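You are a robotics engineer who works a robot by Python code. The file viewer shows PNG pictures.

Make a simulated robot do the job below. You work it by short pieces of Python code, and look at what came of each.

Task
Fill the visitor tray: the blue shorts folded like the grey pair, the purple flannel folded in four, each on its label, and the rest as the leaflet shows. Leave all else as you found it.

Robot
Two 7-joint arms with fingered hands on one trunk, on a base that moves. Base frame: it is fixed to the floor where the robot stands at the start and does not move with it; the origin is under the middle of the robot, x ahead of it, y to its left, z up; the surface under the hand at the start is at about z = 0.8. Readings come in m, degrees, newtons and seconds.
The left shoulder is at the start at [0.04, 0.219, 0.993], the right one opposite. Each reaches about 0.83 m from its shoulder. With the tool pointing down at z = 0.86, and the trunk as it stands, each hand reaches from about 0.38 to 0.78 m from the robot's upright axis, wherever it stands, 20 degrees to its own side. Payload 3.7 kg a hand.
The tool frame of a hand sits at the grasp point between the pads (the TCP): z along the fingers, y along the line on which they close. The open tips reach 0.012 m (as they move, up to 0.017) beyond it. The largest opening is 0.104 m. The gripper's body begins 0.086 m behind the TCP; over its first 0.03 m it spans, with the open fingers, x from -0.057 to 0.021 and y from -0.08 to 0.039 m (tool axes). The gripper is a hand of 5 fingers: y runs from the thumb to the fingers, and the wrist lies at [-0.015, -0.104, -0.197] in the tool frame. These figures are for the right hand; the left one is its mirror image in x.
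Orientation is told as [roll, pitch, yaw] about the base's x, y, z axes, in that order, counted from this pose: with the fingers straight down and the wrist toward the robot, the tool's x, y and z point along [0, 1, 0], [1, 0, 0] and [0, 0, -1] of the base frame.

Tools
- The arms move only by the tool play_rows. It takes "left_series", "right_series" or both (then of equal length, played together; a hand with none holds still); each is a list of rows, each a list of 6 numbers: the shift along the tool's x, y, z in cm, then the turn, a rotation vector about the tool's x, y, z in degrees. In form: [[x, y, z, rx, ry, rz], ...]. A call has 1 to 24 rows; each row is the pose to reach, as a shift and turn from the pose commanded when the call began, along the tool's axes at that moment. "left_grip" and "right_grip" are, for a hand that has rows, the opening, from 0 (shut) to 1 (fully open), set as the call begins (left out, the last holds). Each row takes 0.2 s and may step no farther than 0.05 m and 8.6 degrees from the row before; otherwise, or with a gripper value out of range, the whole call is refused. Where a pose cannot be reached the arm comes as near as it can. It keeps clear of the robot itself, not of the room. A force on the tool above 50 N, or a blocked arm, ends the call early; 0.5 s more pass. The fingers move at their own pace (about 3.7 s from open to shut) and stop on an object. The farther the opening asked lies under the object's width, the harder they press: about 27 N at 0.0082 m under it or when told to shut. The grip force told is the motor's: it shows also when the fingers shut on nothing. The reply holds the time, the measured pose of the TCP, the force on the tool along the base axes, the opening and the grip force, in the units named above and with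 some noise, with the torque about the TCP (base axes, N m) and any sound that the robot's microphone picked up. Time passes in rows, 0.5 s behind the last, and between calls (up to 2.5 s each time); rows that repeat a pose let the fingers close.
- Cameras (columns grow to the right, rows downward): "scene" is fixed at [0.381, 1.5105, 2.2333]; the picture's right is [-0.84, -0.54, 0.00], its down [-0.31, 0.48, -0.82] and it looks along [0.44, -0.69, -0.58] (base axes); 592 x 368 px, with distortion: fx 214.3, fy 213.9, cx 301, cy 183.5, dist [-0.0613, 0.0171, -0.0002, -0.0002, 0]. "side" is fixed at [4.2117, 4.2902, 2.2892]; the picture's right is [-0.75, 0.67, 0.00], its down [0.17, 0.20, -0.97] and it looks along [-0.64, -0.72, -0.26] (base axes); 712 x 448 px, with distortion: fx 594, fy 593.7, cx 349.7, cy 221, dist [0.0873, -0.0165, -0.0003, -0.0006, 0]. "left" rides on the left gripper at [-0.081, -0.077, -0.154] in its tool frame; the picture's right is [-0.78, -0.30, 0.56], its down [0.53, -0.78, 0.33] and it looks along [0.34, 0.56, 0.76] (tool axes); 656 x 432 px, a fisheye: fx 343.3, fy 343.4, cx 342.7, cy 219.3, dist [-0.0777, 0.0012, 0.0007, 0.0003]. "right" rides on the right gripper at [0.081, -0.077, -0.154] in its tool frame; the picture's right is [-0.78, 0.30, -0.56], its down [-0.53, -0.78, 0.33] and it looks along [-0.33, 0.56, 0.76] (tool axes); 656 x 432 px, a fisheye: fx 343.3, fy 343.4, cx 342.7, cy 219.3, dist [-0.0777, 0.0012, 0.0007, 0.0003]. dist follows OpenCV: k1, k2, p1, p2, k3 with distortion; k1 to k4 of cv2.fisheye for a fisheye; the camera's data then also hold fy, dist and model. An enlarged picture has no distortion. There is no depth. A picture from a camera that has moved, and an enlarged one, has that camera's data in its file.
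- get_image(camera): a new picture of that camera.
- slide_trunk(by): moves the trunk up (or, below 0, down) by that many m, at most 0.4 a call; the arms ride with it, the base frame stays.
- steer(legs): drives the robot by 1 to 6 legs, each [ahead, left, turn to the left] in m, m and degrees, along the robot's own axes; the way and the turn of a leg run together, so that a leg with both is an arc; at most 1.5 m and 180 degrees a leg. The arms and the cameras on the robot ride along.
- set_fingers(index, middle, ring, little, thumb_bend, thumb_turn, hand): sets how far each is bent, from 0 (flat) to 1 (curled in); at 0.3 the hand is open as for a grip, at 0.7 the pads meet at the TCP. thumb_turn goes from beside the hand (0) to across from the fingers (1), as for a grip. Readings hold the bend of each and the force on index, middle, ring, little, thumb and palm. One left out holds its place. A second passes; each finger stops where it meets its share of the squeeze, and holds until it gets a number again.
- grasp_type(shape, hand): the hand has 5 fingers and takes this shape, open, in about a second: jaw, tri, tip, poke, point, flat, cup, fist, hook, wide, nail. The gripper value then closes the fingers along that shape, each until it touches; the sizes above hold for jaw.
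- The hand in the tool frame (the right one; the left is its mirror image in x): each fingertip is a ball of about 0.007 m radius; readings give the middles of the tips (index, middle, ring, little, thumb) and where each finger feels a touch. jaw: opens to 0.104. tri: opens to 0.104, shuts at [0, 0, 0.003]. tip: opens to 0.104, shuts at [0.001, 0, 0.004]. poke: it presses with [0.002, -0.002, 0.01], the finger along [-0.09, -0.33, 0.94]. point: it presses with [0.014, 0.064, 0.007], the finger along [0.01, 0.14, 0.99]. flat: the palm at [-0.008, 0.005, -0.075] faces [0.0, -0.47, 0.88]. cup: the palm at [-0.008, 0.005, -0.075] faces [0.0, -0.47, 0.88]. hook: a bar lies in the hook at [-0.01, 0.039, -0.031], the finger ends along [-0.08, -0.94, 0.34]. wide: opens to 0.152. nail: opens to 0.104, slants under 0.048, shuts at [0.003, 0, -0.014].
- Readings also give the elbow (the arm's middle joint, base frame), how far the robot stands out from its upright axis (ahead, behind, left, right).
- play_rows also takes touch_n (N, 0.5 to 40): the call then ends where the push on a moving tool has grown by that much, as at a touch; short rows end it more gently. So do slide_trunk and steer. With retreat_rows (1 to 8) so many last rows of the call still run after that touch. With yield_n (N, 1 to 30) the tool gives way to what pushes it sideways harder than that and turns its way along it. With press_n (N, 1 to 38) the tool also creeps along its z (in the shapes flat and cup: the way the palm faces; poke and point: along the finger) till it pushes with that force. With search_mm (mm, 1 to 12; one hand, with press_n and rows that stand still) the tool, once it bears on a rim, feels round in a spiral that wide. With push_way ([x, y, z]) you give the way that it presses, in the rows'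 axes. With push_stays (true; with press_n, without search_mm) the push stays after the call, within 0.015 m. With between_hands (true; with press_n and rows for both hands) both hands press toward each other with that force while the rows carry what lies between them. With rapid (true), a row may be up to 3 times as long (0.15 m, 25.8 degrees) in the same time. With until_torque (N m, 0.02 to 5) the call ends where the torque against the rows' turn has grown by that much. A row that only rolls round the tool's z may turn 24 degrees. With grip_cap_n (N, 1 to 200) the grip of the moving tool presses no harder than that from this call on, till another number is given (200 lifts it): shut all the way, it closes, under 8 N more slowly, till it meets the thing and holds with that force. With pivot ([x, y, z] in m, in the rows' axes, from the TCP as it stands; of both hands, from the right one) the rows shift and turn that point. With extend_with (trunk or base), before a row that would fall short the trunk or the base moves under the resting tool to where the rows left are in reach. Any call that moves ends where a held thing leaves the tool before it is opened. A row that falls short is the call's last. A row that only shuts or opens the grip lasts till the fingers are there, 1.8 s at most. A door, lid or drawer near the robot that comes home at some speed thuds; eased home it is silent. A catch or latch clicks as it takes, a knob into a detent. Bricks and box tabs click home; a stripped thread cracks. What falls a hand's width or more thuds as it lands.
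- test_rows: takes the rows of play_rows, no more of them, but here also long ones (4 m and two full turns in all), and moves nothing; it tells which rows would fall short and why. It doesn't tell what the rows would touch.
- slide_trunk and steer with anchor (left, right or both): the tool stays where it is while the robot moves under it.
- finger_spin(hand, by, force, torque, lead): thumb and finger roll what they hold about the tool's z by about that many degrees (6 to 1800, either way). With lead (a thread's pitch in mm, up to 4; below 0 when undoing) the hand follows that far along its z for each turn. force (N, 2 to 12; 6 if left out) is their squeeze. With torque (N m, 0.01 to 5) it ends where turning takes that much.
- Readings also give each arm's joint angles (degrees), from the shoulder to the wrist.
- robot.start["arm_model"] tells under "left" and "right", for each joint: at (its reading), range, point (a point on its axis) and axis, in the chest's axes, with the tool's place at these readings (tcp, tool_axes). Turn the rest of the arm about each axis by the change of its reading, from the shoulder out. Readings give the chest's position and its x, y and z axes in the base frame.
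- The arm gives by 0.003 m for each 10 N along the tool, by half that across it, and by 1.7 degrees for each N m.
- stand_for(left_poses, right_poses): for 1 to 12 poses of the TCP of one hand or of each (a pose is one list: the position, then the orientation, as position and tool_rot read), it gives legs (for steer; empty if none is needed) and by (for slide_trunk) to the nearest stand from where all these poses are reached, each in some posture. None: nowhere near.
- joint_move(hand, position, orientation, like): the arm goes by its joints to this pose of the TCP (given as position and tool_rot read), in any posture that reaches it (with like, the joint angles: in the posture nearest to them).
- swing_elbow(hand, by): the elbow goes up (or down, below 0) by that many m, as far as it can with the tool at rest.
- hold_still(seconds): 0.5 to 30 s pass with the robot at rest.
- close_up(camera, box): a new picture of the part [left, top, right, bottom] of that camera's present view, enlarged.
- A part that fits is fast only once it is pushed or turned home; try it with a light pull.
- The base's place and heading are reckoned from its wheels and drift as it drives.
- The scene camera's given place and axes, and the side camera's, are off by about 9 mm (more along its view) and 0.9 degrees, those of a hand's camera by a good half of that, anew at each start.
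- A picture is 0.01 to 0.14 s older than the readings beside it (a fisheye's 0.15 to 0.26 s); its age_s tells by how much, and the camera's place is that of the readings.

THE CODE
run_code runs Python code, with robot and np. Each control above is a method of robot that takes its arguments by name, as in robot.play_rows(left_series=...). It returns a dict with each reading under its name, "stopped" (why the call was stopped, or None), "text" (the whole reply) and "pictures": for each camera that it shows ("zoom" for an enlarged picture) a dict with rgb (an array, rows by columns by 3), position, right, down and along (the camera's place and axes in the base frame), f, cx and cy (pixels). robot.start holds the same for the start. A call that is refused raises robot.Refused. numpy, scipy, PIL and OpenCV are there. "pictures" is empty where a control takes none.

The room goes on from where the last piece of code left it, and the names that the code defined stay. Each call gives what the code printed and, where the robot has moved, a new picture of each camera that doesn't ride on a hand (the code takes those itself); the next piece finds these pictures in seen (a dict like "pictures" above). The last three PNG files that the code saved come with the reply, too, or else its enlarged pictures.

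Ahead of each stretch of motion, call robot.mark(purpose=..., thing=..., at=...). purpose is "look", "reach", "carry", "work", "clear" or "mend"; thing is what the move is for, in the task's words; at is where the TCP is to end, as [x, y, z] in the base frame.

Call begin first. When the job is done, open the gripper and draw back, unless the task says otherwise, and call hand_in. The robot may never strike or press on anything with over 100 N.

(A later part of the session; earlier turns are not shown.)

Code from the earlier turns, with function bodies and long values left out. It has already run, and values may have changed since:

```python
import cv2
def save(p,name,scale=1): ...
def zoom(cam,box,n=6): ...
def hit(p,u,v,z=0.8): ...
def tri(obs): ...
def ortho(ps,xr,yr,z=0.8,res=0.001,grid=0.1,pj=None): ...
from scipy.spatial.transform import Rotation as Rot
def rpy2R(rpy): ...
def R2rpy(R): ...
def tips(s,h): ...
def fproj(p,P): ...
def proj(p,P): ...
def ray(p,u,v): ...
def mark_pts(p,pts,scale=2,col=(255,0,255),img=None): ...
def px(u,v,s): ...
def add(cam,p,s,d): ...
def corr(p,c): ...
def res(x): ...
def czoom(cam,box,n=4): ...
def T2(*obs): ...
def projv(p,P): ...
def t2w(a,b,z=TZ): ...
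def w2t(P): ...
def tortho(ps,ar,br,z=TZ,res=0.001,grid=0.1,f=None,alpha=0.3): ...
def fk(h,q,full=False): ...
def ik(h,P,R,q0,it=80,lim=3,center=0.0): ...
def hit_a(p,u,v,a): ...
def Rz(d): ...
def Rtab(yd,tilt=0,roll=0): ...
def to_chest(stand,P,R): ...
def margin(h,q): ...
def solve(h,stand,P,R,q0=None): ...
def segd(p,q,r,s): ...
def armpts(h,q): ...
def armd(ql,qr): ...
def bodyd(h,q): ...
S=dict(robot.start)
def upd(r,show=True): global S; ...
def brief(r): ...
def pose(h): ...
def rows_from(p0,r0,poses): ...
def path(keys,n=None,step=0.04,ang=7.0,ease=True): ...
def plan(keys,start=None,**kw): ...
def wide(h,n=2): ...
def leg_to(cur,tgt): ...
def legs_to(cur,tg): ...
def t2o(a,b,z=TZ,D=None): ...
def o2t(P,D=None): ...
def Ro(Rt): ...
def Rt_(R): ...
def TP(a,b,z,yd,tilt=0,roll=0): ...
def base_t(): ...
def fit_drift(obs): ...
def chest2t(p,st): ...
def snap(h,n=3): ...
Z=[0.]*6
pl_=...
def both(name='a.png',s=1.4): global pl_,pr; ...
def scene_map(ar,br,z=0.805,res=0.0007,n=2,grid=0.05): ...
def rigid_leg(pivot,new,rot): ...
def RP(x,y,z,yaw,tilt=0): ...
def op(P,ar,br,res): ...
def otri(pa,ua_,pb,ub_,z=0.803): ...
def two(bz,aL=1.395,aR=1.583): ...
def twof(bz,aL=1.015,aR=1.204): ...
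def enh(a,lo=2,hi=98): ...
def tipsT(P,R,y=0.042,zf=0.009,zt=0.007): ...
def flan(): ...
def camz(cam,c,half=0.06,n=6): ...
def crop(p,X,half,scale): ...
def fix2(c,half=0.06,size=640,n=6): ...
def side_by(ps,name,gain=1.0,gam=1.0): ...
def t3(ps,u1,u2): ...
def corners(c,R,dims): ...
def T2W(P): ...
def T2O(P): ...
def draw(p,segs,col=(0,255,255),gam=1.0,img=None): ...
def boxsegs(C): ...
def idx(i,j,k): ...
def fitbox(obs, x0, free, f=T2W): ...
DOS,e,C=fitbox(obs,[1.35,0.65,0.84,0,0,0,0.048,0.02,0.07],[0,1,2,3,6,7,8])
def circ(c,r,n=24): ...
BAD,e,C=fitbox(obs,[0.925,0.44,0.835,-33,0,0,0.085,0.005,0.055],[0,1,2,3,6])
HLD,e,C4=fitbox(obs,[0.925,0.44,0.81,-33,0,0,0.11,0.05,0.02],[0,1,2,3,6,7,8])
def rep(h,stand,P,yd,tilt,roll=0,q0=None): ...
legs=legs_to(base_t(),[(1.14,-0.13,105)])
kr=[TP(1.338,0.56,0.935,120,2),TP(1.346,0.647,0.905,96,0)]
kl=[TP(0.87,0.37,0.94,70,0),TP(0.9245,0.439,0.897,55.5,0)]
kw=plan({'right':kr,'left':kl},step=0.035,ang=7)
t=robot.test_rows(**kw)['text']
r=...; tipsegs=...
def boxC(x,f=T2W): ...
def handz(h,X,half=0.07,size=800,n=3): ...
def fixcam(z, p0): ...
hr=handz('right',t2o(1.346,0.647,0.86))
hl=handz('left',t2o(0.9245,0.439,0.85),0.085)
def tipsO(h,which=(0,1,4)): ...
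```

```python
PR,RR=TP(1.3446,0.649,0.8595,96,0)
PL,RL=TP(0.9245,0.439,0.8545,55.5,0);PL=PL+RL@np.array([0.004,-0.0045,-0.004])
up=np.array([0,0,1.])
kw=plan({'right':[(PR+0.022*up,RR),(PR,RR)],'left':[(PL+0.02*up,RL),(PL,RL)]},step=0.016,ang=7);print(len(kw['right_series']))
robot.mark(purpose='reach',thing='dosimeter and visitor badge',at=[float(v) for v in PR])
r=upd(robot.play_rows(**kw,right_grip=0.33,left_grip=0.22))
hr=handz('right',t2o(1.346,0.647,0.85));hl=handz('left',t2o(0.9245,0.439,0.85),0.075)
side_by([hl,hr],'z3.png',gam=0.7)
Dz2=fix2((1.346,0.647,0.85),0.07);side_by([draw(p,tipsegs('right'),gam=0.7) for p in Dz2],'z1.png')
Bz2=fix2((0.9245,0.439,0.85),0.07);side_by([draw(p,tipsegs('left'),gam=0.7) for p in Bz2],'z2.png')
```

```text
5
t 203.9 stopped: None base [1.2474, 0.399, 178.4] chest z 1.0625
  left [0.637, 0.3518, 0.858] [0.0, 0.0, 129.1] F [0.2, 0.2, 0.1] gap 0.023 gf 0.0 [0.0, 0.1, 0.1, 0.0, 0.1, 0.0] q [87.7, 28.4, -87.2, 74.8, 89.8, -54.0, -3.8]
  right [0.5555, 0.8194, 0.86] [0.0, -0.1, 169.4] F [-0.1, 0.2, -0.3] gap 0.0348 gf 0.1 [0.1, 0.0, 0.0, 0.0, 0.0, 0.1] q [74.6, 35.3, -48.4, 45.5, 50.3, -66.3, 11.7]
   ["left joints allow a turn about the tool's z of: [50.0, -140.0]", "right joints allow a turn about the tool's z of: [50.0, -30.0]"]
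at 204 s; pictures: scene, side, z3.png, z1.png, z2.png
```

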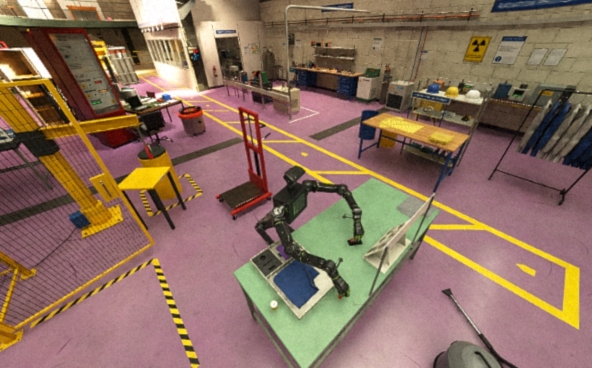

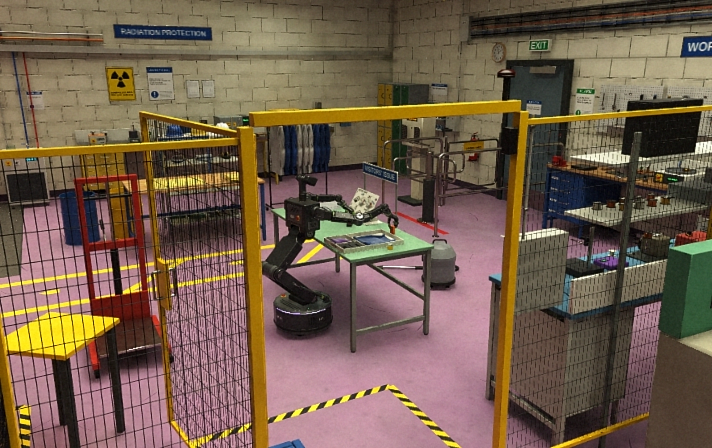

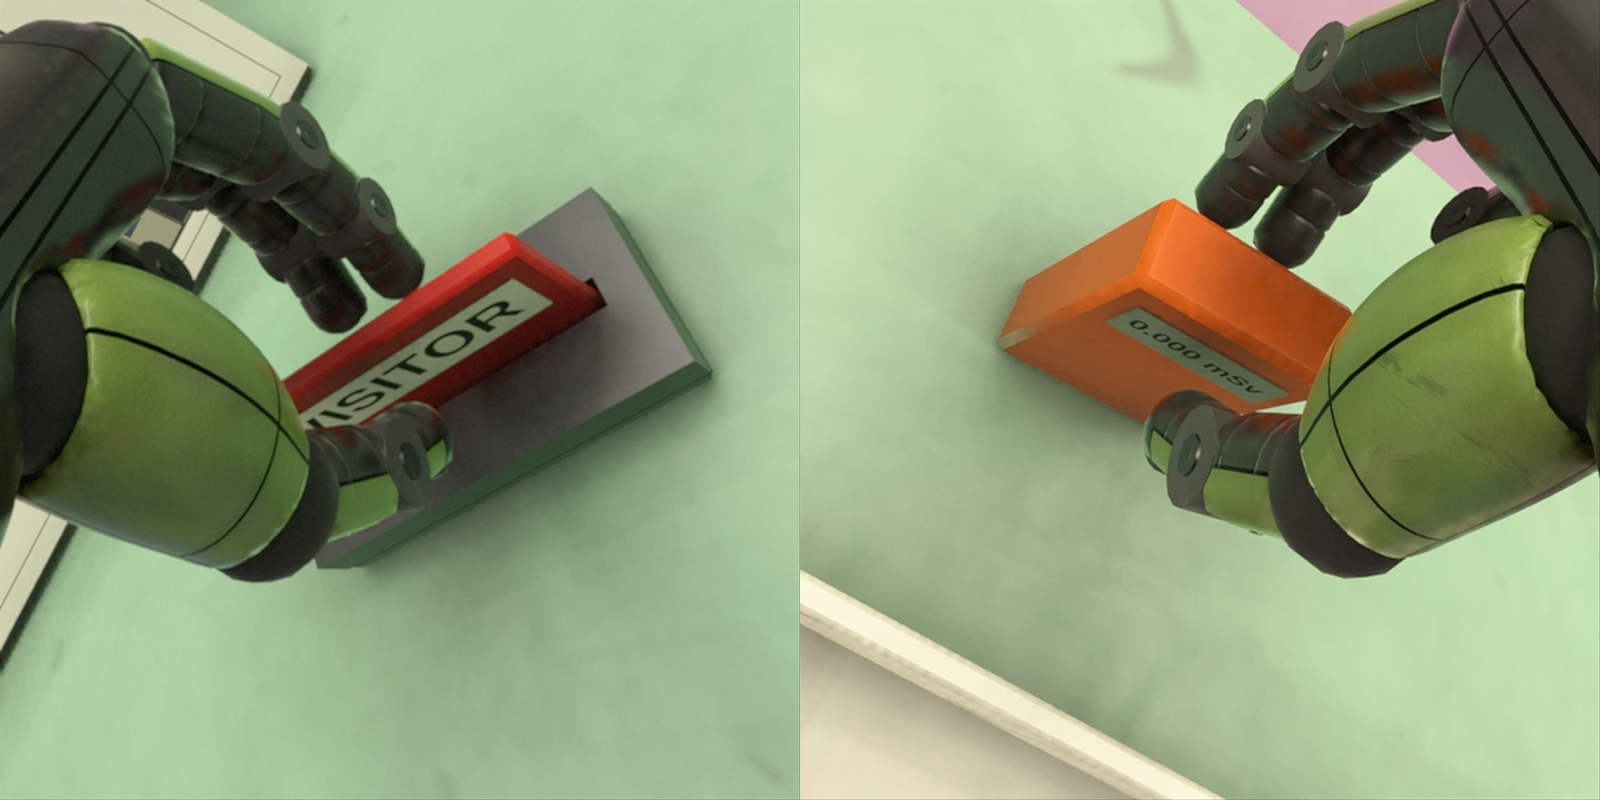

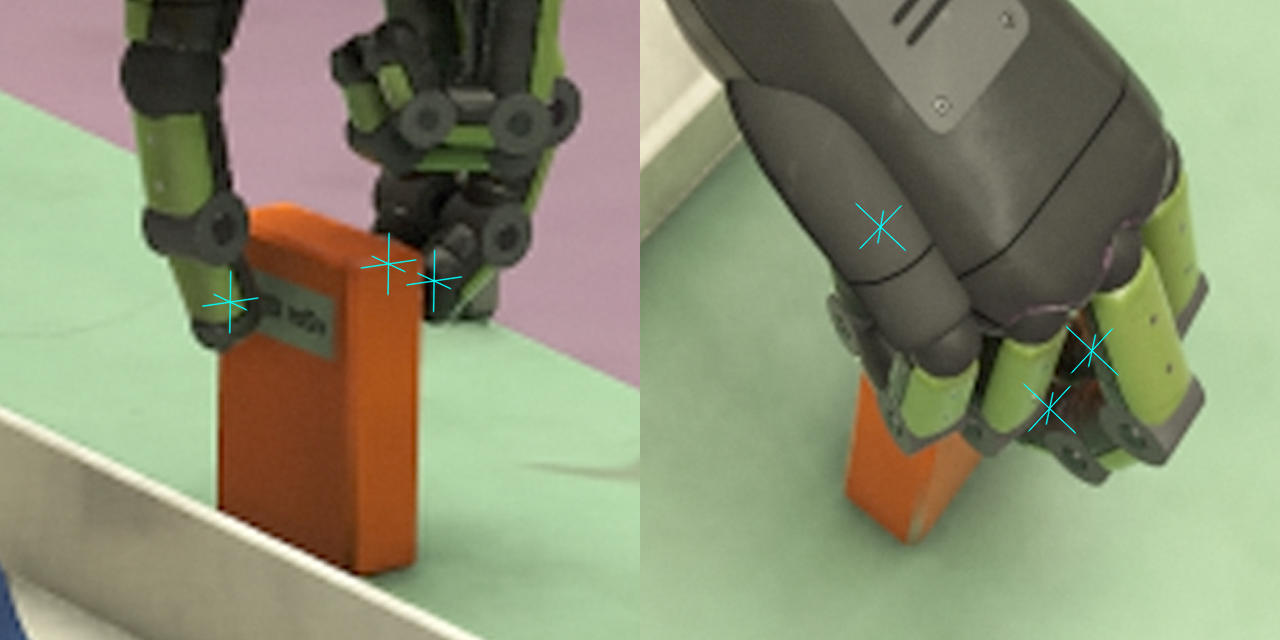

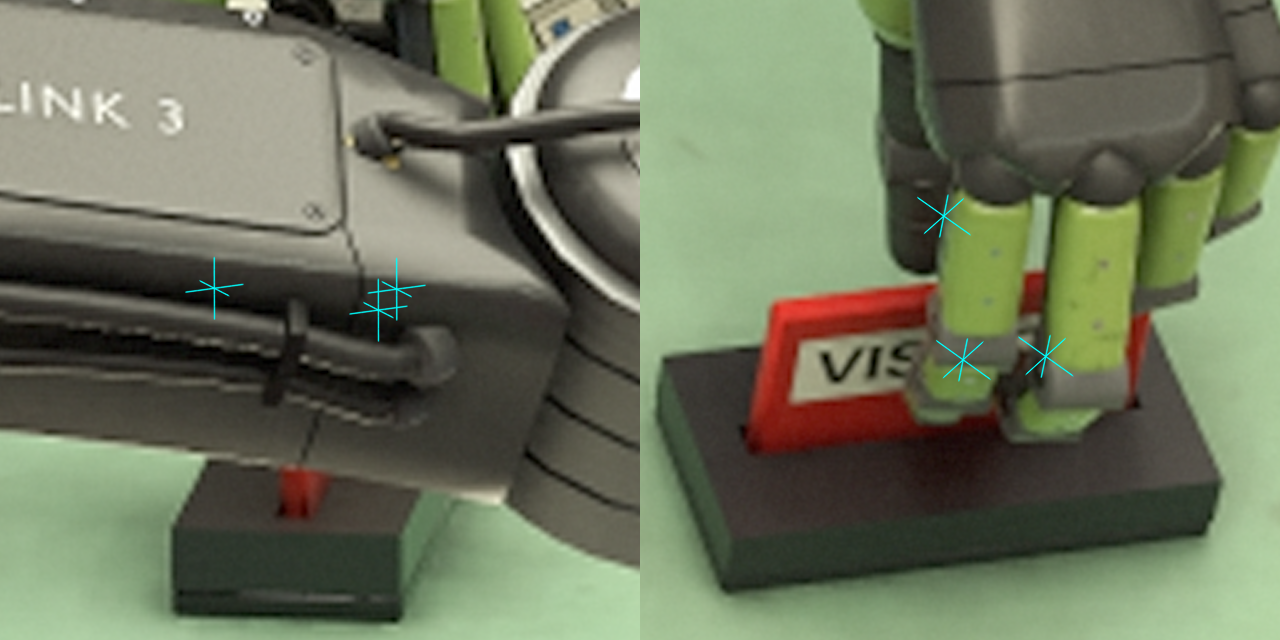

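```python
REF={'right':(hr,pose('right')),'left':(hl,pose('left'))}
robot.mark(purpose='reach',thing='dosimeter and visitor badge',at=[float(v) for v in PR])
r=upd(robot.play_rows(right_series=[Z],left_series=[Z],right_grip=0,left_grip=0,grip_cap_n=12))
print(S['right_finger forces'],S['left_finger forces'])
ok=S['right_gripper_force']>6 and S['left_gripper_force']>6 and 0.012<S['right_finger_gap']<0.022
if ok:
    rows=[[0,0,-d,0,0,0] for d in (0.4,1.2,2.4,4.0,5.6,6.6)]
    robot.mark(purpose='carry',thing='dosimeter and visitor badge',at=[float(v) for v in PR+0.066*up])
    r=upd(robot.play_rows(right_series=rows,left_series=rows))
    print(S['right_finger forces'],S['left_finger forces'])
dz=0.066 if ok else 0
hr=handz('right',t2o(1.346,0.647,0.85+dz));hl=handz('left',t2o(0.9245,0.439,0.85+dz),0.075)
side_by([hl,hr],'z3.png',gam=0.7)
D2=DOS.copy();D2[2]+=dz;B2=BAD.copy();B2[2]+=dz
Dz2=fix2((1.346,0.647,0.84+dz),0.07);side_by([draw(p,boxsegs(boxC(D2)),gam=0.7) for p in Dz2],'z1.png')
Bz2=fix2((0.9245,0.439,0.83+dz*0.6),0.08);side_by([draw(p,boxsegs(boxC(B2))+boxsegs(boxC(HLD)),gam=0.7) for p in Bz2],'z2.png')
```

```text
t 205.6 stopped: None base [1.2474, 0.399, 178.4] chest z 1.0625
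  left [0.637, 0.352, 0.8585] [0.0, -0.1, 129.1] F [0.1, 0.4, 0.3] gap 0.0022 gf 11.7 [6.4, 4.7, 0.1, 0.0, 11.0, 0.1] q [87.7, 28.4, -87.2, 74.8, 89.8, -54.0, -3.8]
  right [0.5556, 0.8196, 0.8601] [0.0, -0.1, 169.3] F [-0.3, 0.3, -0.2] gap 0.0149 gf 11.9 [6.4, 4.7, 0.0, 0.0, 11.2, 0.0] q [74.6, 35.3, -48.4, 45.5, 50.3, -66.4, 11.7]
   ["left joints allow a turn about the tool's z of: [50.0, -140.0]", "right joints allow a turn about the tool's z of: [50.0, -30.0]"]
[6.4, 4.7, 0.0, 0.0, 11.2, 0.0] [6.4, 4.7, 0.1, 0.0, 11.0, 0.1]
t 207.2 stopped: None base [1.2474, 0.399, 178.4] chest z 1.0661
  left [0.6373, 0.3519, 0.924] [0.0, -0.1, 129.1] F [0.1, 0.0, -0.2] gap 0.0024 gf 12.2 [6.1, 4.9, 0.0, 0.1, 10.9, 0.0] q [93.4, 28.0, -84.8, 74.0, 93.2, -60.1, -3.7]
  right [0.5559, 0.8199, 0.9262] [0.0, -0.1, 169.3] F [-0.2, -0.1, -1.2] gap 0.0149 gf 12.3 [6.4, 4.9, 0.0, 0.0, 11.1, 0.1] q [81.4, 34.4, -47.6, 43.9, 50.1, -72.6, 10.0]
   ["left joints allow a turn about the tool's z of: [50.0, -140.0]", "right joints allow a turn about the tool's z of: [50.0, -20.0]"]
[6.4, 4.9, 0.0, 0.0, 11.1, 0.1] [6.1, 4.9, 0.0, 0.1, 10.9, 0.0]
at 207 s; pictures: scene, side, z3.png, z1.png, z2.png
```

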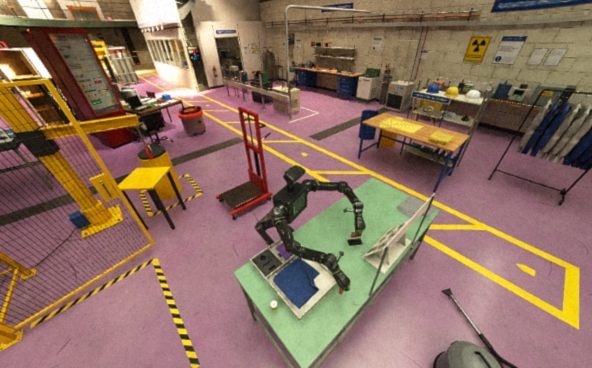

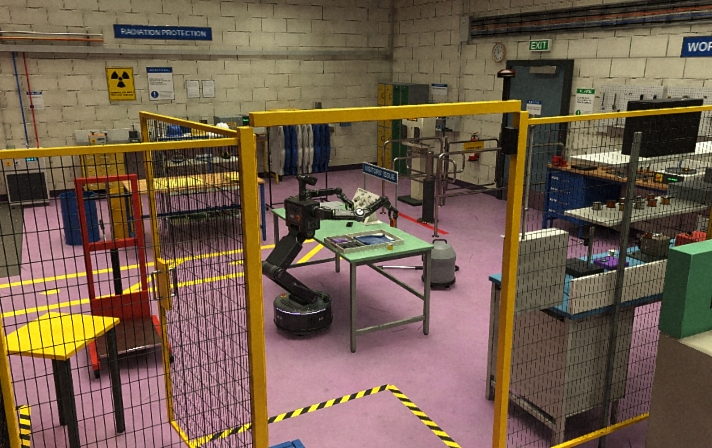

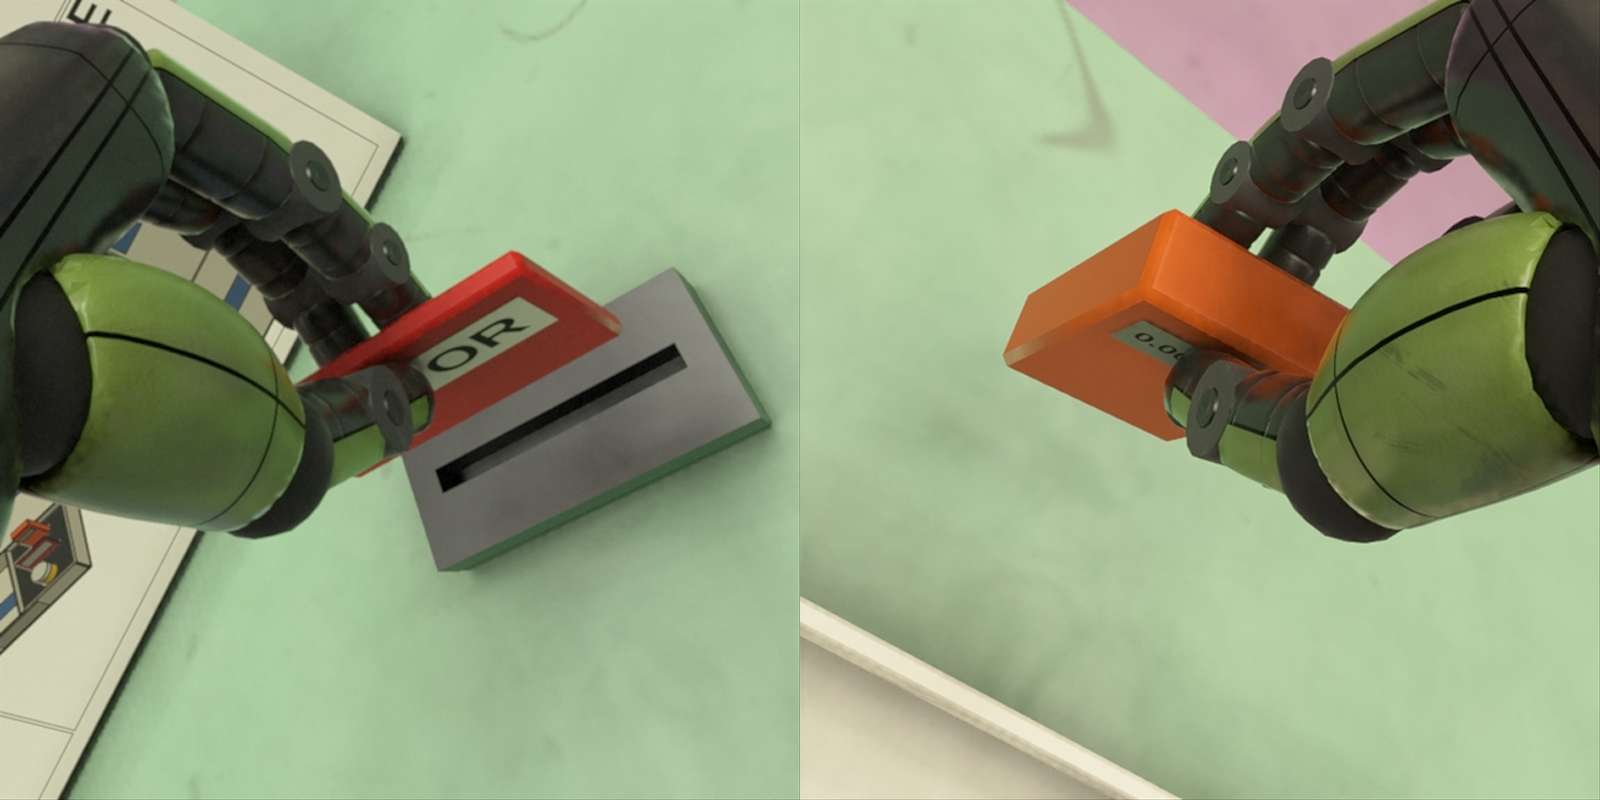

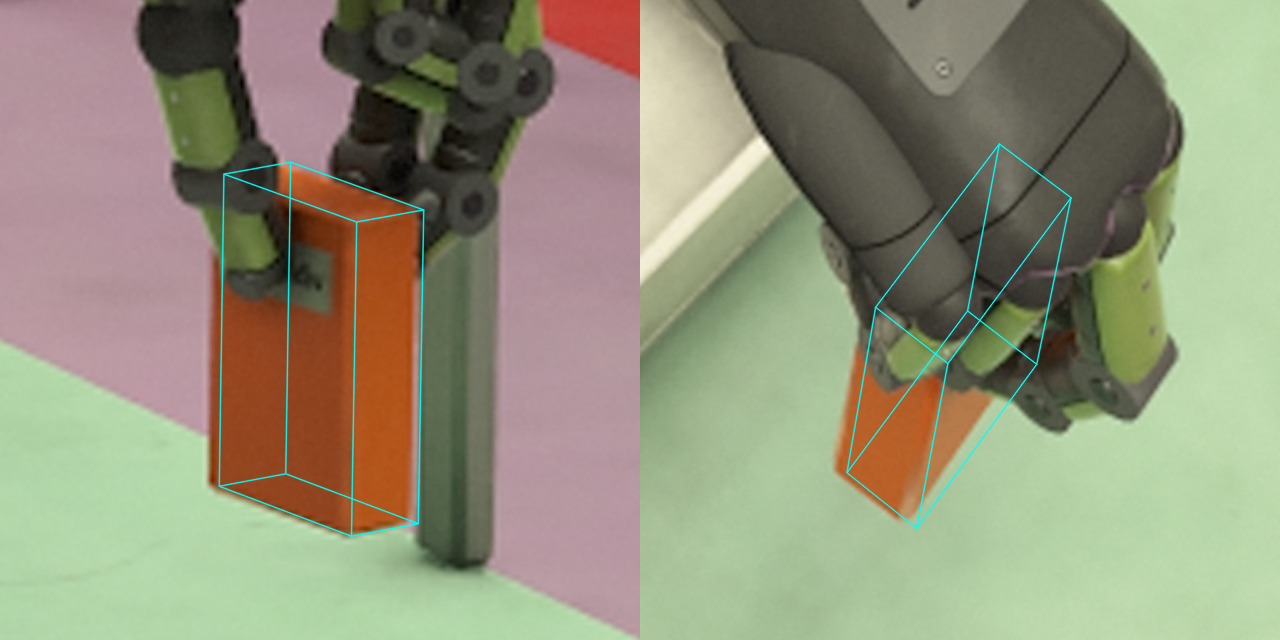

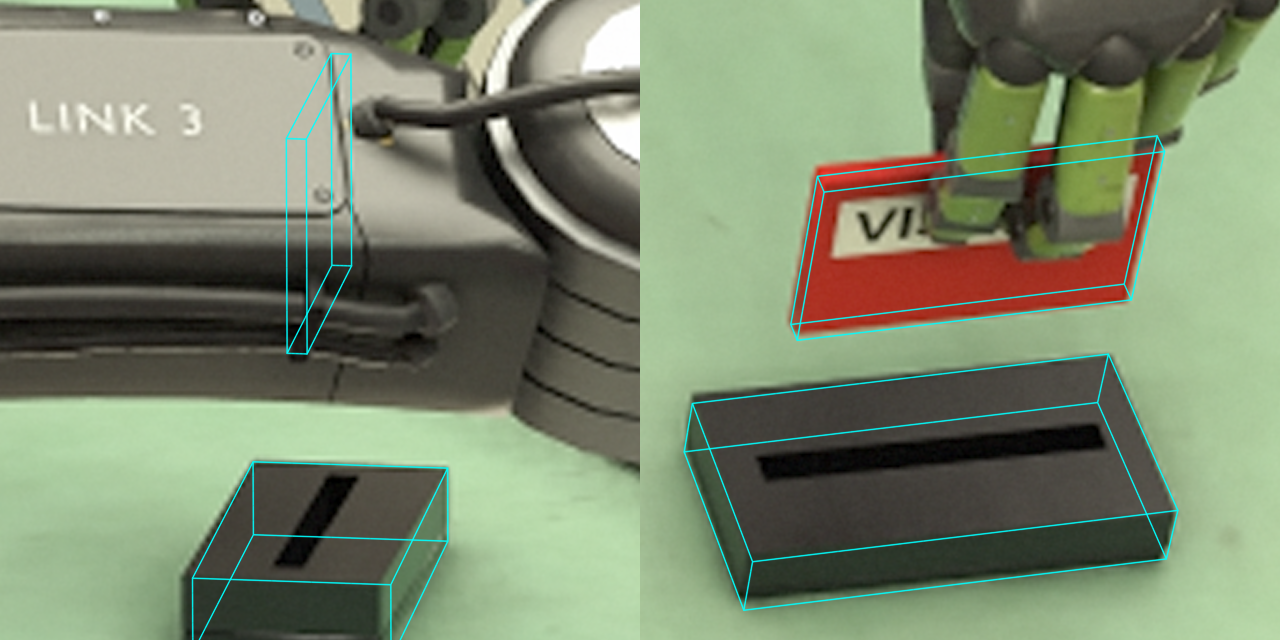

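```python
legs=legs_to(base_t(),[(1.19,-0.35,90)]);print(legs)
robot.mark(purpose='carry',thing='dosimeter',at=[float(v) for v in t2o(1.57,0.179,0.87)])
r=upd(robot.steer(legs=legs))
print(base_t(),o2t(pose('right')[0]),o2t(pose('left')[0]))
c=o2t(pose('right')[0]);cl=o2t(pose('left')[0])
Dz2=fix2((c[0],c[1],0.90),0.06);side_by([draw(p,tipsegs('right'),gam=0.7) for p in Dz2],'z1.png')
Bz2=fix2((cl[0],cl[1],0.90),0.07);side_by([draw(p,tipsegs('left'),gam=0.7) for p in Bz2],'z2.png')
both('a.png')
```

```text
[[-0.2213834498057094, -0.025121896677981516, -14.864427692738047]]
t 209.5 stopped: stopped in leg 1: the held thing left the tool; the commanded pose is now the measured one base [1.3461, 0.4003, 171.7] chest z 1.0659
  left [0.7416, 0.4255, 0.9281] [0.1, -0.2, 122.3] F [-0.4, 0.2, 0.1] gap 0.0024 gf 12.3 [6.1, 4.9, 0.0, 0.0, 11.1, 0.1] q [93.6, 28.4, -84.7, 74.4, 93.2, -60.4, -3.5]
  right [0.7179, 0.9041, 0.9284] [0.0, -0.2, 162.4] F [0.5, 0.2, 0.4] gap 0.0 gf 12.3 [0.0, 0.0, 0.1, 0.1, 0.1, 0.0] q [81.3, 34.9, -47.5, 44.4, 50.2, -72.8, 9.9]
   ['stopped in leg 1: the held thing left the tool; the commanded pose is now the measured one']
[ 1.1658 -0.2286 98.1644] [1.4709 0.5166 0.9284] [1.0187 0.3582 0.9281]
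at 209 s; pictures: scene, side, z1.png, z2.png, a.png
```

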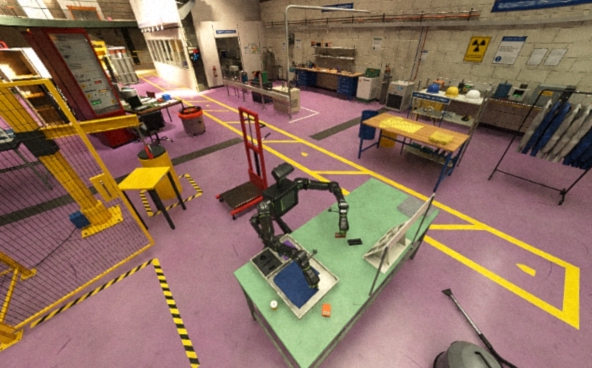

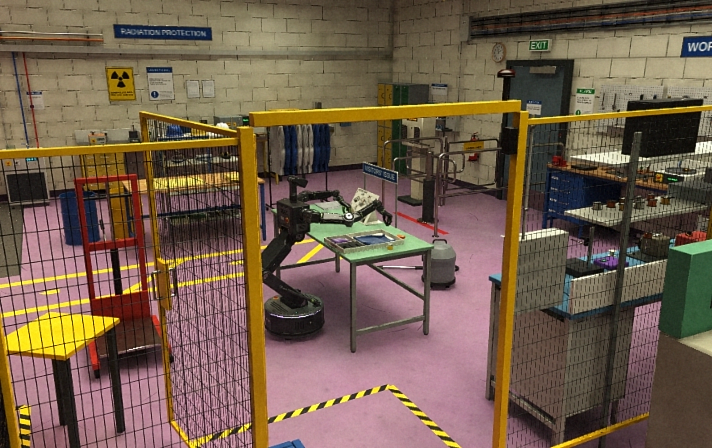

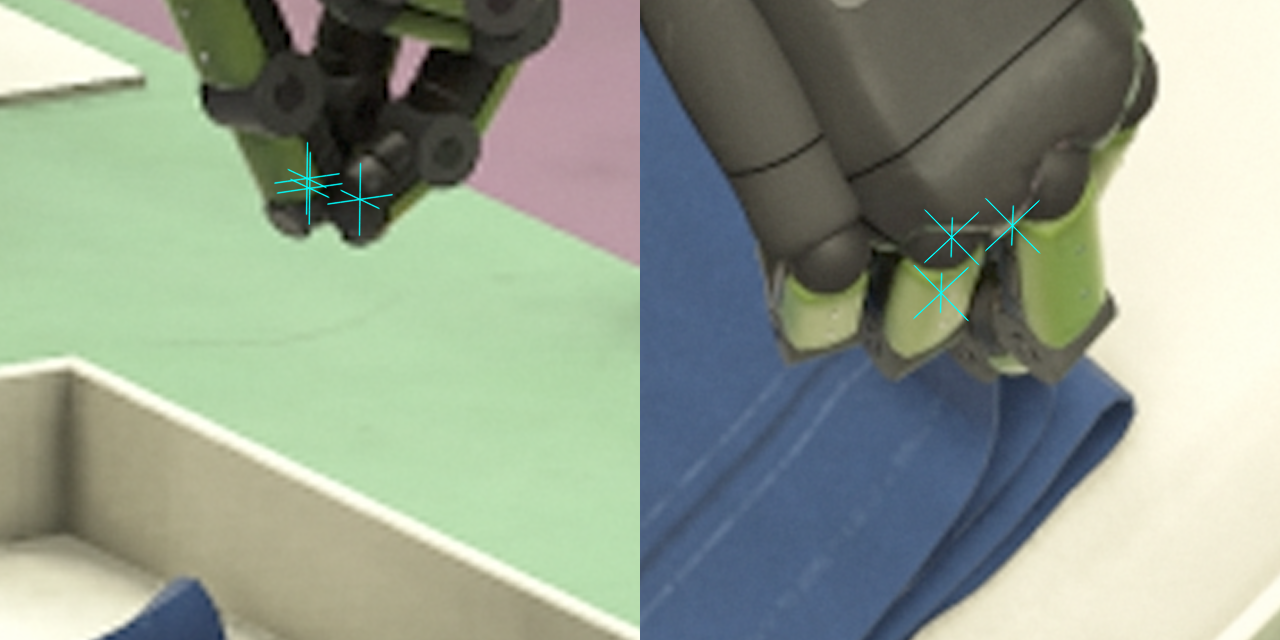

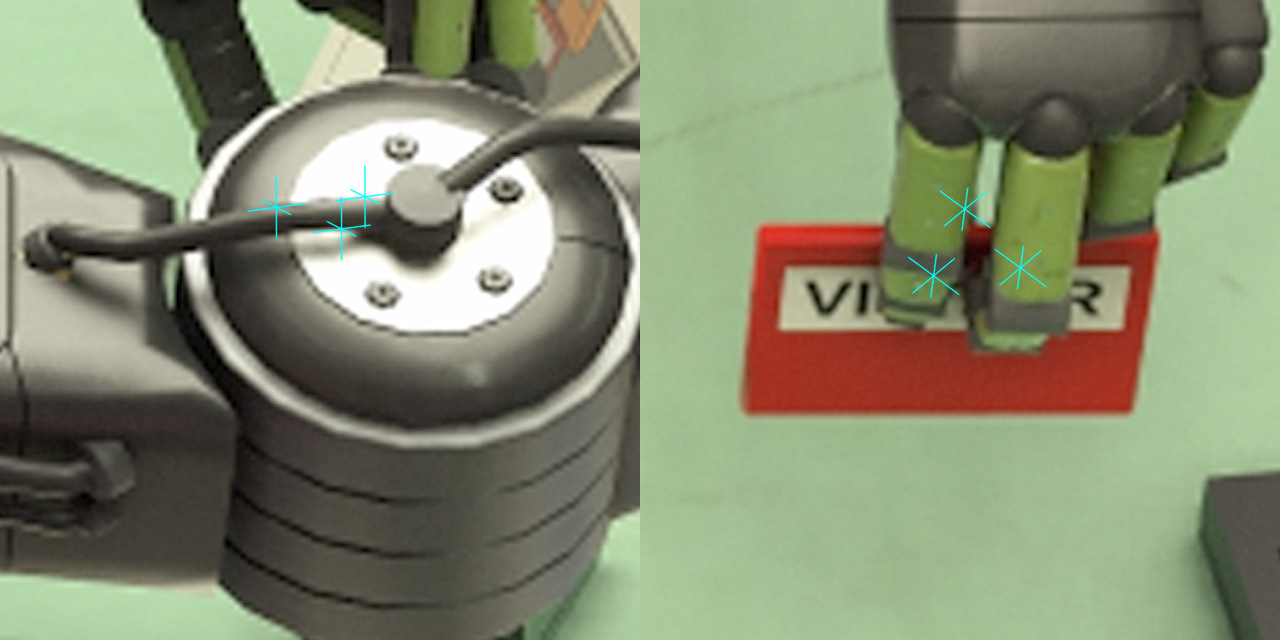

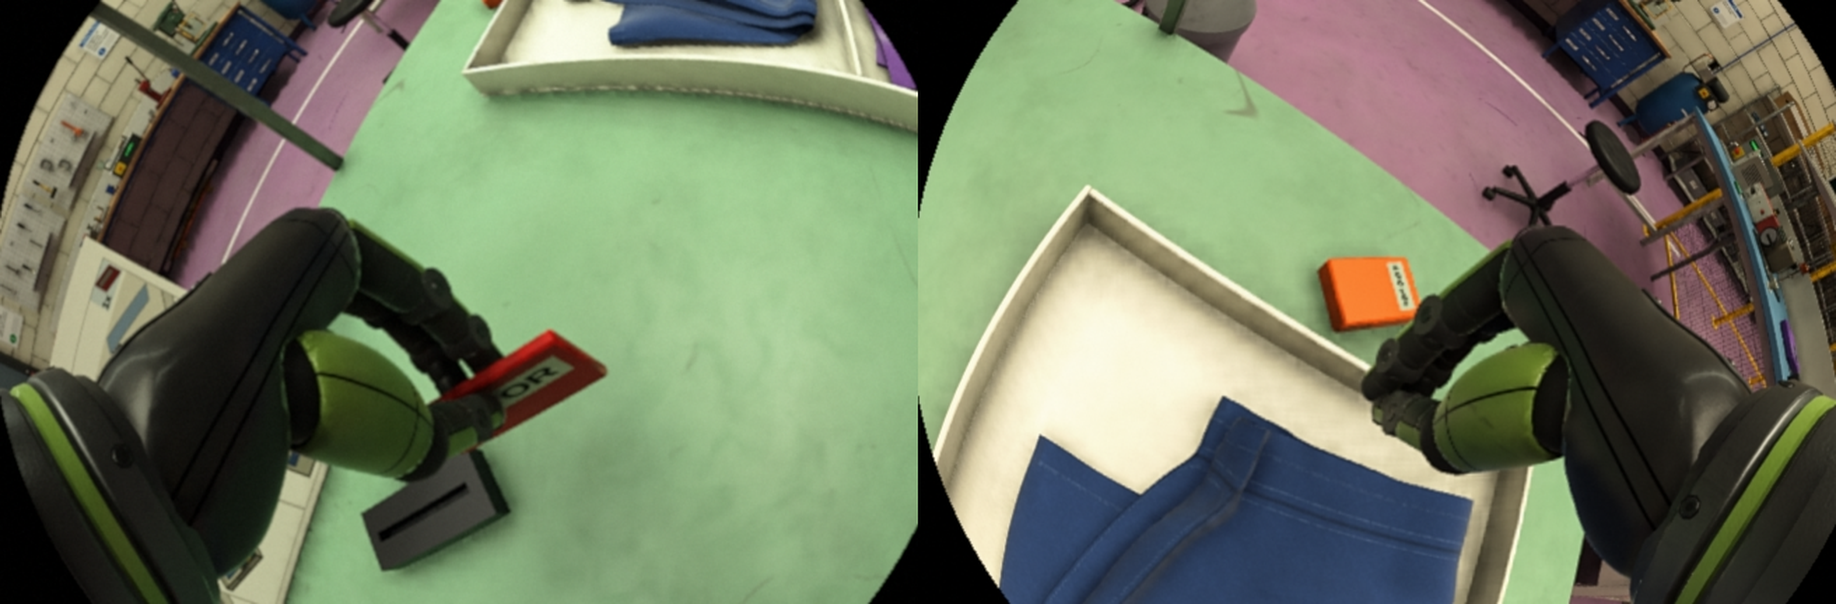

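```python
print(r['text'][:2500])
Dz3=fix2((1.47,0.66,0.81),0.10,800);side_by(Dz3,'z1.png',gam=0.8)
m=scene_map((1.2,1.85),(-0.03,0.8),z=0.805,res=0.001,n=3);save(m,'m.png')
hr=handz('right',t2o(1.47,0.66,0.81),0.09);save(hr,'z3.png')
```

```text
time: 209.5
left_position: [0.7416, 0.4255, 0.9281]
left_tool_rot: [0.1, -0.2, 122.3]
left_wrist_force: [-0.4, 0.2, 0.1]
left_torque: [-0.05, -0.06, -0.02]
left_finger_gap: 0.0024
left_gripper_force: 12.3
left_shape: tri
left_bend: [0.7, 0.7, 1.0, 1.0, 0.69, 1.0]
left_finger forces: [6.1, 4.9, 0.0, 0.0, 11.1, 0.1]
left_fingertips: [[-0.0091, 0.0072, 0.0047], [0.0093, 0.0077, 0.0022], [0.0246, -0.0039, -0.0666], [0.0368, -0.0053, -0.071], [0.0003, -0.0099, 0.0033]]
left_touch: [[-0.0091, 0.0018, 0.0031], [0.0092, 0.0018, 0.0032], -, -, [-0.0007, -0.0041, 0.0032]]
left_joint angles: [93.6, 28.4, -84.7, 74.4, 93.2, -60.4, -3.5]
left_elbow: [0.971, 0.1022, 1.087]
right_position: [0.7179, 0.9041, 0.9284]
right_tool_rot: [0.0, -0.2, 162.4]
right_wrist_force: [0.5, 0.2, 0.4]
right_torque: [-0.02, 0.03, 0.0]
right_finger_gap: 0.0
right_gripper_force: 12.3
right_shape: tri
right_bend: [0.7, 0.71, 0.99, 1.0, 0.71, 1.0]
right_finger forces: [0.0, 0.0, 0.1, 0.1, 0.1, 0.0]
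right_fingertips: [[0.0103, 0.0025, 0.0038], [-0.0086, 0.0032, 0.0032], [-0.0247, -0.0072, -0.0618], [-0.0356, -0.0079, -0.0671], [-0.0002, -0.0028, 0.0024]]
right_joint angles: [81.3, 34.9, -47.5, 44.4, 50.2, -72.8, 9.9]
right_elbow: [1.0989, 0.832, 1.039]
trunk travel left (down, up): [-0.304, 0.168]
robot x, y, heading: [1.3461, 0.4003, 171.7]
stands out: [0.74, 0.4, 0.42, 0.47]
chest position: [1.3455, 0.4045, 1.0659]
chest axes: [[-0.9893, 0.1458, -0.001], [-0.1458, -0.9893, 0.0009], [-0.0009, 0.001, 1.0]]
stopped in leg 1: the held thing left the tool; the commanded pose is now the measured one
at 209 s; pictures: z1.png, m.png, z3.png
```

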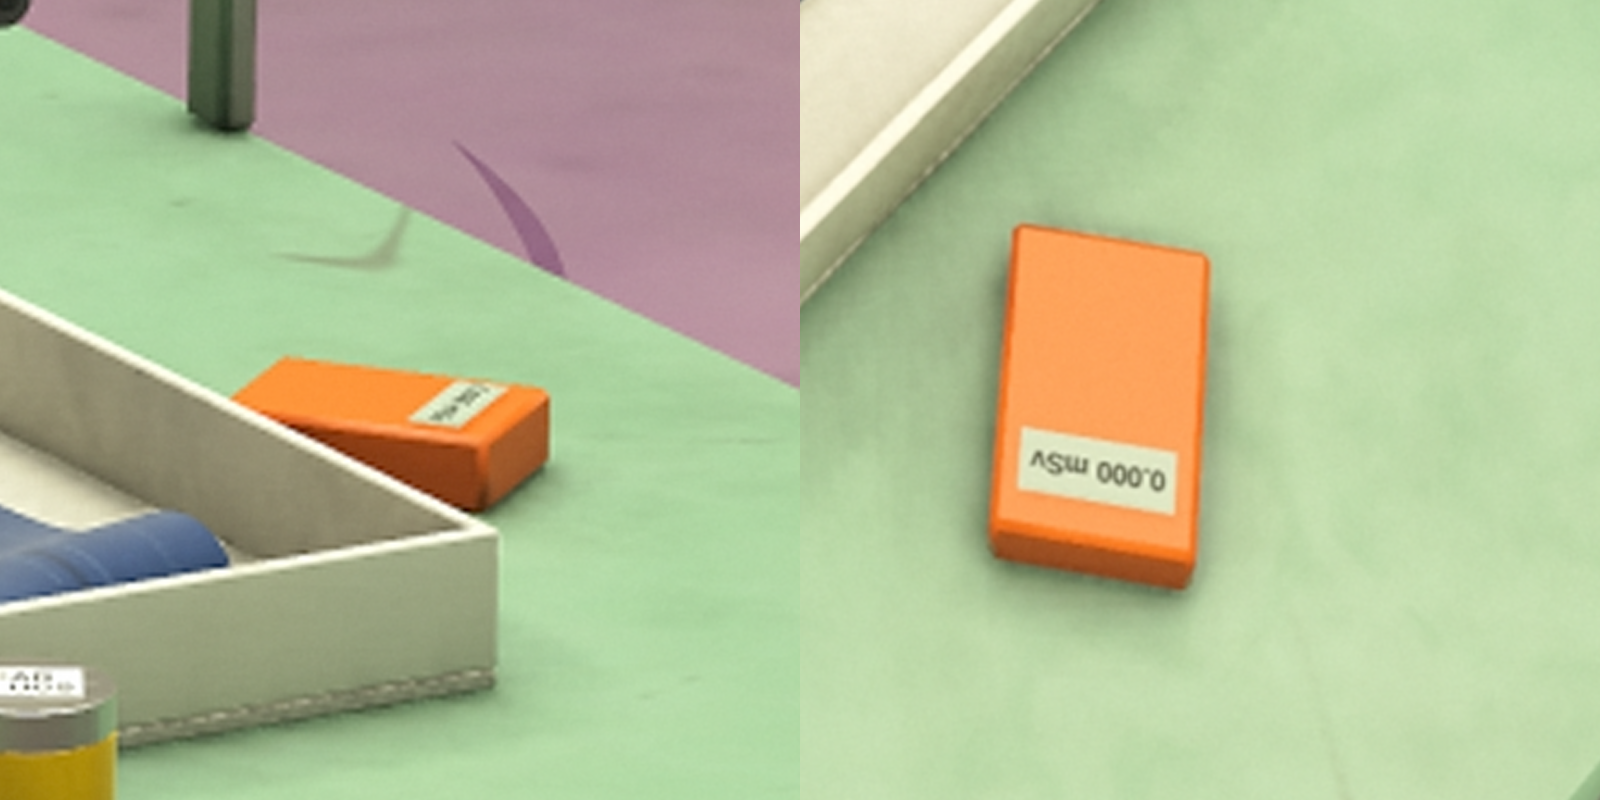

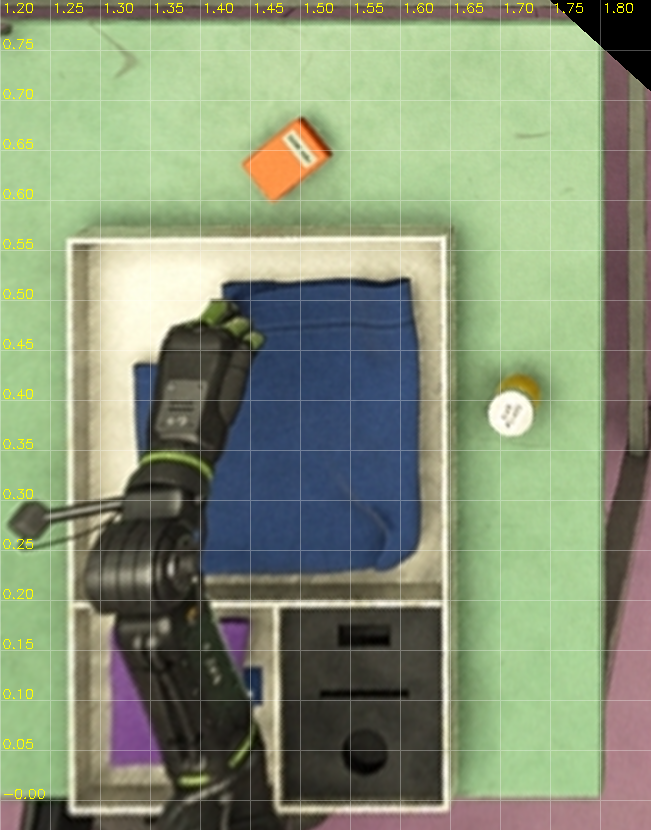

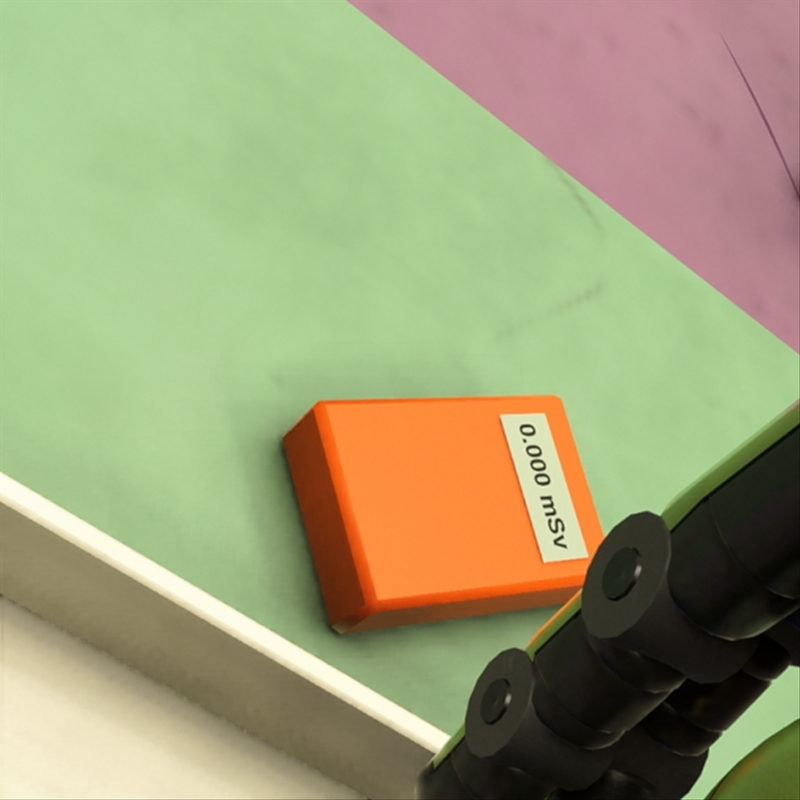

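```python
sd,sc=Dz3
obs=[(sd,(-1,1,1),(285,356)),(sd,(1,1,1),(551,390)),(sd,(1,-1,1),(485,437)),(sd,(1,1,-1),(550,460)),(sd,(1,-1,-1),(484,514)),
(sc,(-1,-1,1),(215,222)),(sc,(-1,1,1),(412,255)),(sc,(1,-1,1),(188,518)),(sc,(1,1,1),(396,557)),(sc,(1,-1,-1),(190,553)),(sc,(1,1,-1),(390,592))]
DL,e,C=fitbox(obs,[1.49,0.645,0.807,38,0,0,0.072,0.048,0.018],[0,1,2,3,6,7,8]);print(np.round(DL,4),e)
side_by([draw(p,boxsegs(C)) for p in Dz3],'z1.png')
u=np.array([np.cos(np.radians(DL[3])),np.sin(np.radians(DL[3])),0]);G=DL[:3]+u*0.024+np.array([0,0,0.005]);print(G)
for st in [(1.40,-0.13,125,1.06),(1.42,-0.13,135,1.06),(1.35,-0.13,125,1.06),(1.45,-0.12,130,1.06)]:
    print(st)
    for al in(0,15,25): print('  ',al,rep('right',st,G,DL[3]+90,0,al))
for st in [(1.45,-0.33,90,1.06),(1.3,-0.33,90,1.06),(1.5,-0.33,85,1.06),(1.2,-0.30,90,1.06)]:
    print(st)
    for be in(0,-30,-45,-60): print('  ',be,rep('right',st,(1.57,0.179,0.868),180,0,be))
```

```text
[ 1.4882  0.6436  0.8086 38.3084  0.      0.      0.0703  0.0495  0.0189] [-0.1 -0.5 -0.1 -0.8 -0.6  0.6 -0.3 -0.  -0.7 -0.2  0.2  0.1 -0.   0.1  0.7  0.9 -0.2  0.2 -0.6  0.5  0.1 -0.1]
[1.507  0.6585 0.8136]
(1.4, -0.13, 125, 1.06)
   0 r e=0.000 m=53 q=[64, 61, -53, 55, 82, -58, -16] elbow [1.69 0.31 1.  ]
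   15 r e=0.000 m=32 q=[67, 54, -44, 34, 91, -68, -30] elbow [1.65 0.33 0.99]
   25 r e=0.007 m=11 q=[74, 47, -38, 13, 91, -74, -40] elbow [1.61 0.34 1.01]
(1.42, -0.13, 135, 1.06)
   0 r e=0.000 m=63 q=[57, 78, -57, 65, 90, -51, -11] elbow [1.71 0.32 1.03]
   15 r e=0.000 m=47 q=[53, 73, -46, 49, 105, -60, -24] elbow [1.69 0.33 1.01]
   25 r e=0.000 m=31 q=[56, 66, -39, 33, 106, -70, -31] elbow [1.66 0.34 1.  ]
(1.35, -0.13, 125, 1.06)
   0 r e=0.000 m=51 q=[62, 65, -52, 53, 87, -58, -23] elbow [1.66 0.3  1.  ]
   15 r e=0.000 m=25 q=[68, 55, -42, 27, 93, -71, -38] elbow [1.61 0.32 1.  ]
   25 r e=0.014 m=11 q=[73, 52, -38, 13, 94, -76, -44] elbow [1.59 0.33 1.01]
(1.45, -0.12, 130, 1.06)
   0 r e=0.000 m=60 q=[61, 67, -56, 65, 80, -55, -5] elbow [1.73 0.33 1.  ]
   15 r e=0.000 m=48 q=[59, 63, -46, 50, 95, -62, -17] elbow [1.71 0.34 0.99]
   25 r e=0.000 m=34 q=[61, 58, -40, 36, 99, -69, -25] elbow [1.69 0.35 0.99]
(1.45, -0.33, 90, 1.06)
   0 r e=0.000 m=34 q=[73, 36, -61, 83, 101, -81, -48] elbow [ 1.84 -0.03  0.99]
   -30 r e=0.000 m=34 q=[67, 49, -62, 110, 79, -57, -45] elbow [ 1.9  -0.08  0.98]
   -45 r e=0.000 m=25 q=[62, 54, -65, 119, 61, -46, -40] elbow [ 1.92 -0.11  0.98]
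   -60 r e=0.000 m=19 q=[56, 58, -67, 125, 35, -36, -30] elbow [ 1.93 -0.13  0.96]
(1.3, -0.33, 90, 1.06)
   0 r e=0.000 m=25 q=[71, 50, -57, 75, 108, -90, -66] elbow [ 1.75 -0.08  1.  ]
   -30 r e=0.000 m=42 q=[57, 66, -51, 102, 101, -60, -73] elbow [ 1.8  -0.16  0.99]
   -45 r e=0.000 m=32 q=[51, 74, -53, 112, 98, -39, -80] elbow [ 1.82 -0.2   1.01]
   -60 r e=0.000 m=27 q=[49, 80, -61, 117, 94, -17, -88] elbow [ 1.83 -0.23  1.02]
(1.5, -0.33, 85, 1.06)
   0 r e=0.000 m=35 q=[75, 22, -64, 76, 98, -80, -46] elbow [ 1.85 -0.03  0.99]
   -30 r e=0.000 m=40 q=[70, 35, -67, 104, 74, -58, -40] elbow [ 1.91 -0.07  0.98]
   -45 r e=0.000 m=30 q=[66, 39, -70, 114, 55, -49, -35] elbow [ 1.93 -0.09  0.96]
   -60 r e=0.000 m=24 q=[61, 42, -72, 120, 30, -42, -27] elbow [ 1.94 -0.11  0.94]
(1.2, -0.3, 90, 1.06)
   0 r e=0.000 m=19 q=[69, 60, -55, 71, 112, -96, -78] elbow [ 1.69 -0.09  1.01]
   -30 r e=0.000 m=47 q=[51, 79, -47, 97, 117, -61, -93] elbow [ 1.73 -0.19  1.02]
   -45 r e=0.000 m=36 q=[49, 89, -56, 105, 128, -40, -111] elbow [ 1.74 -0.23  1.05]
   -60 r e=0.000 m=11 q=[68, 93, -85, 110, 153, -24, -147] elbow [ 1.74 -0.26  1.06]
at 209 s; pictures: z1.png
```

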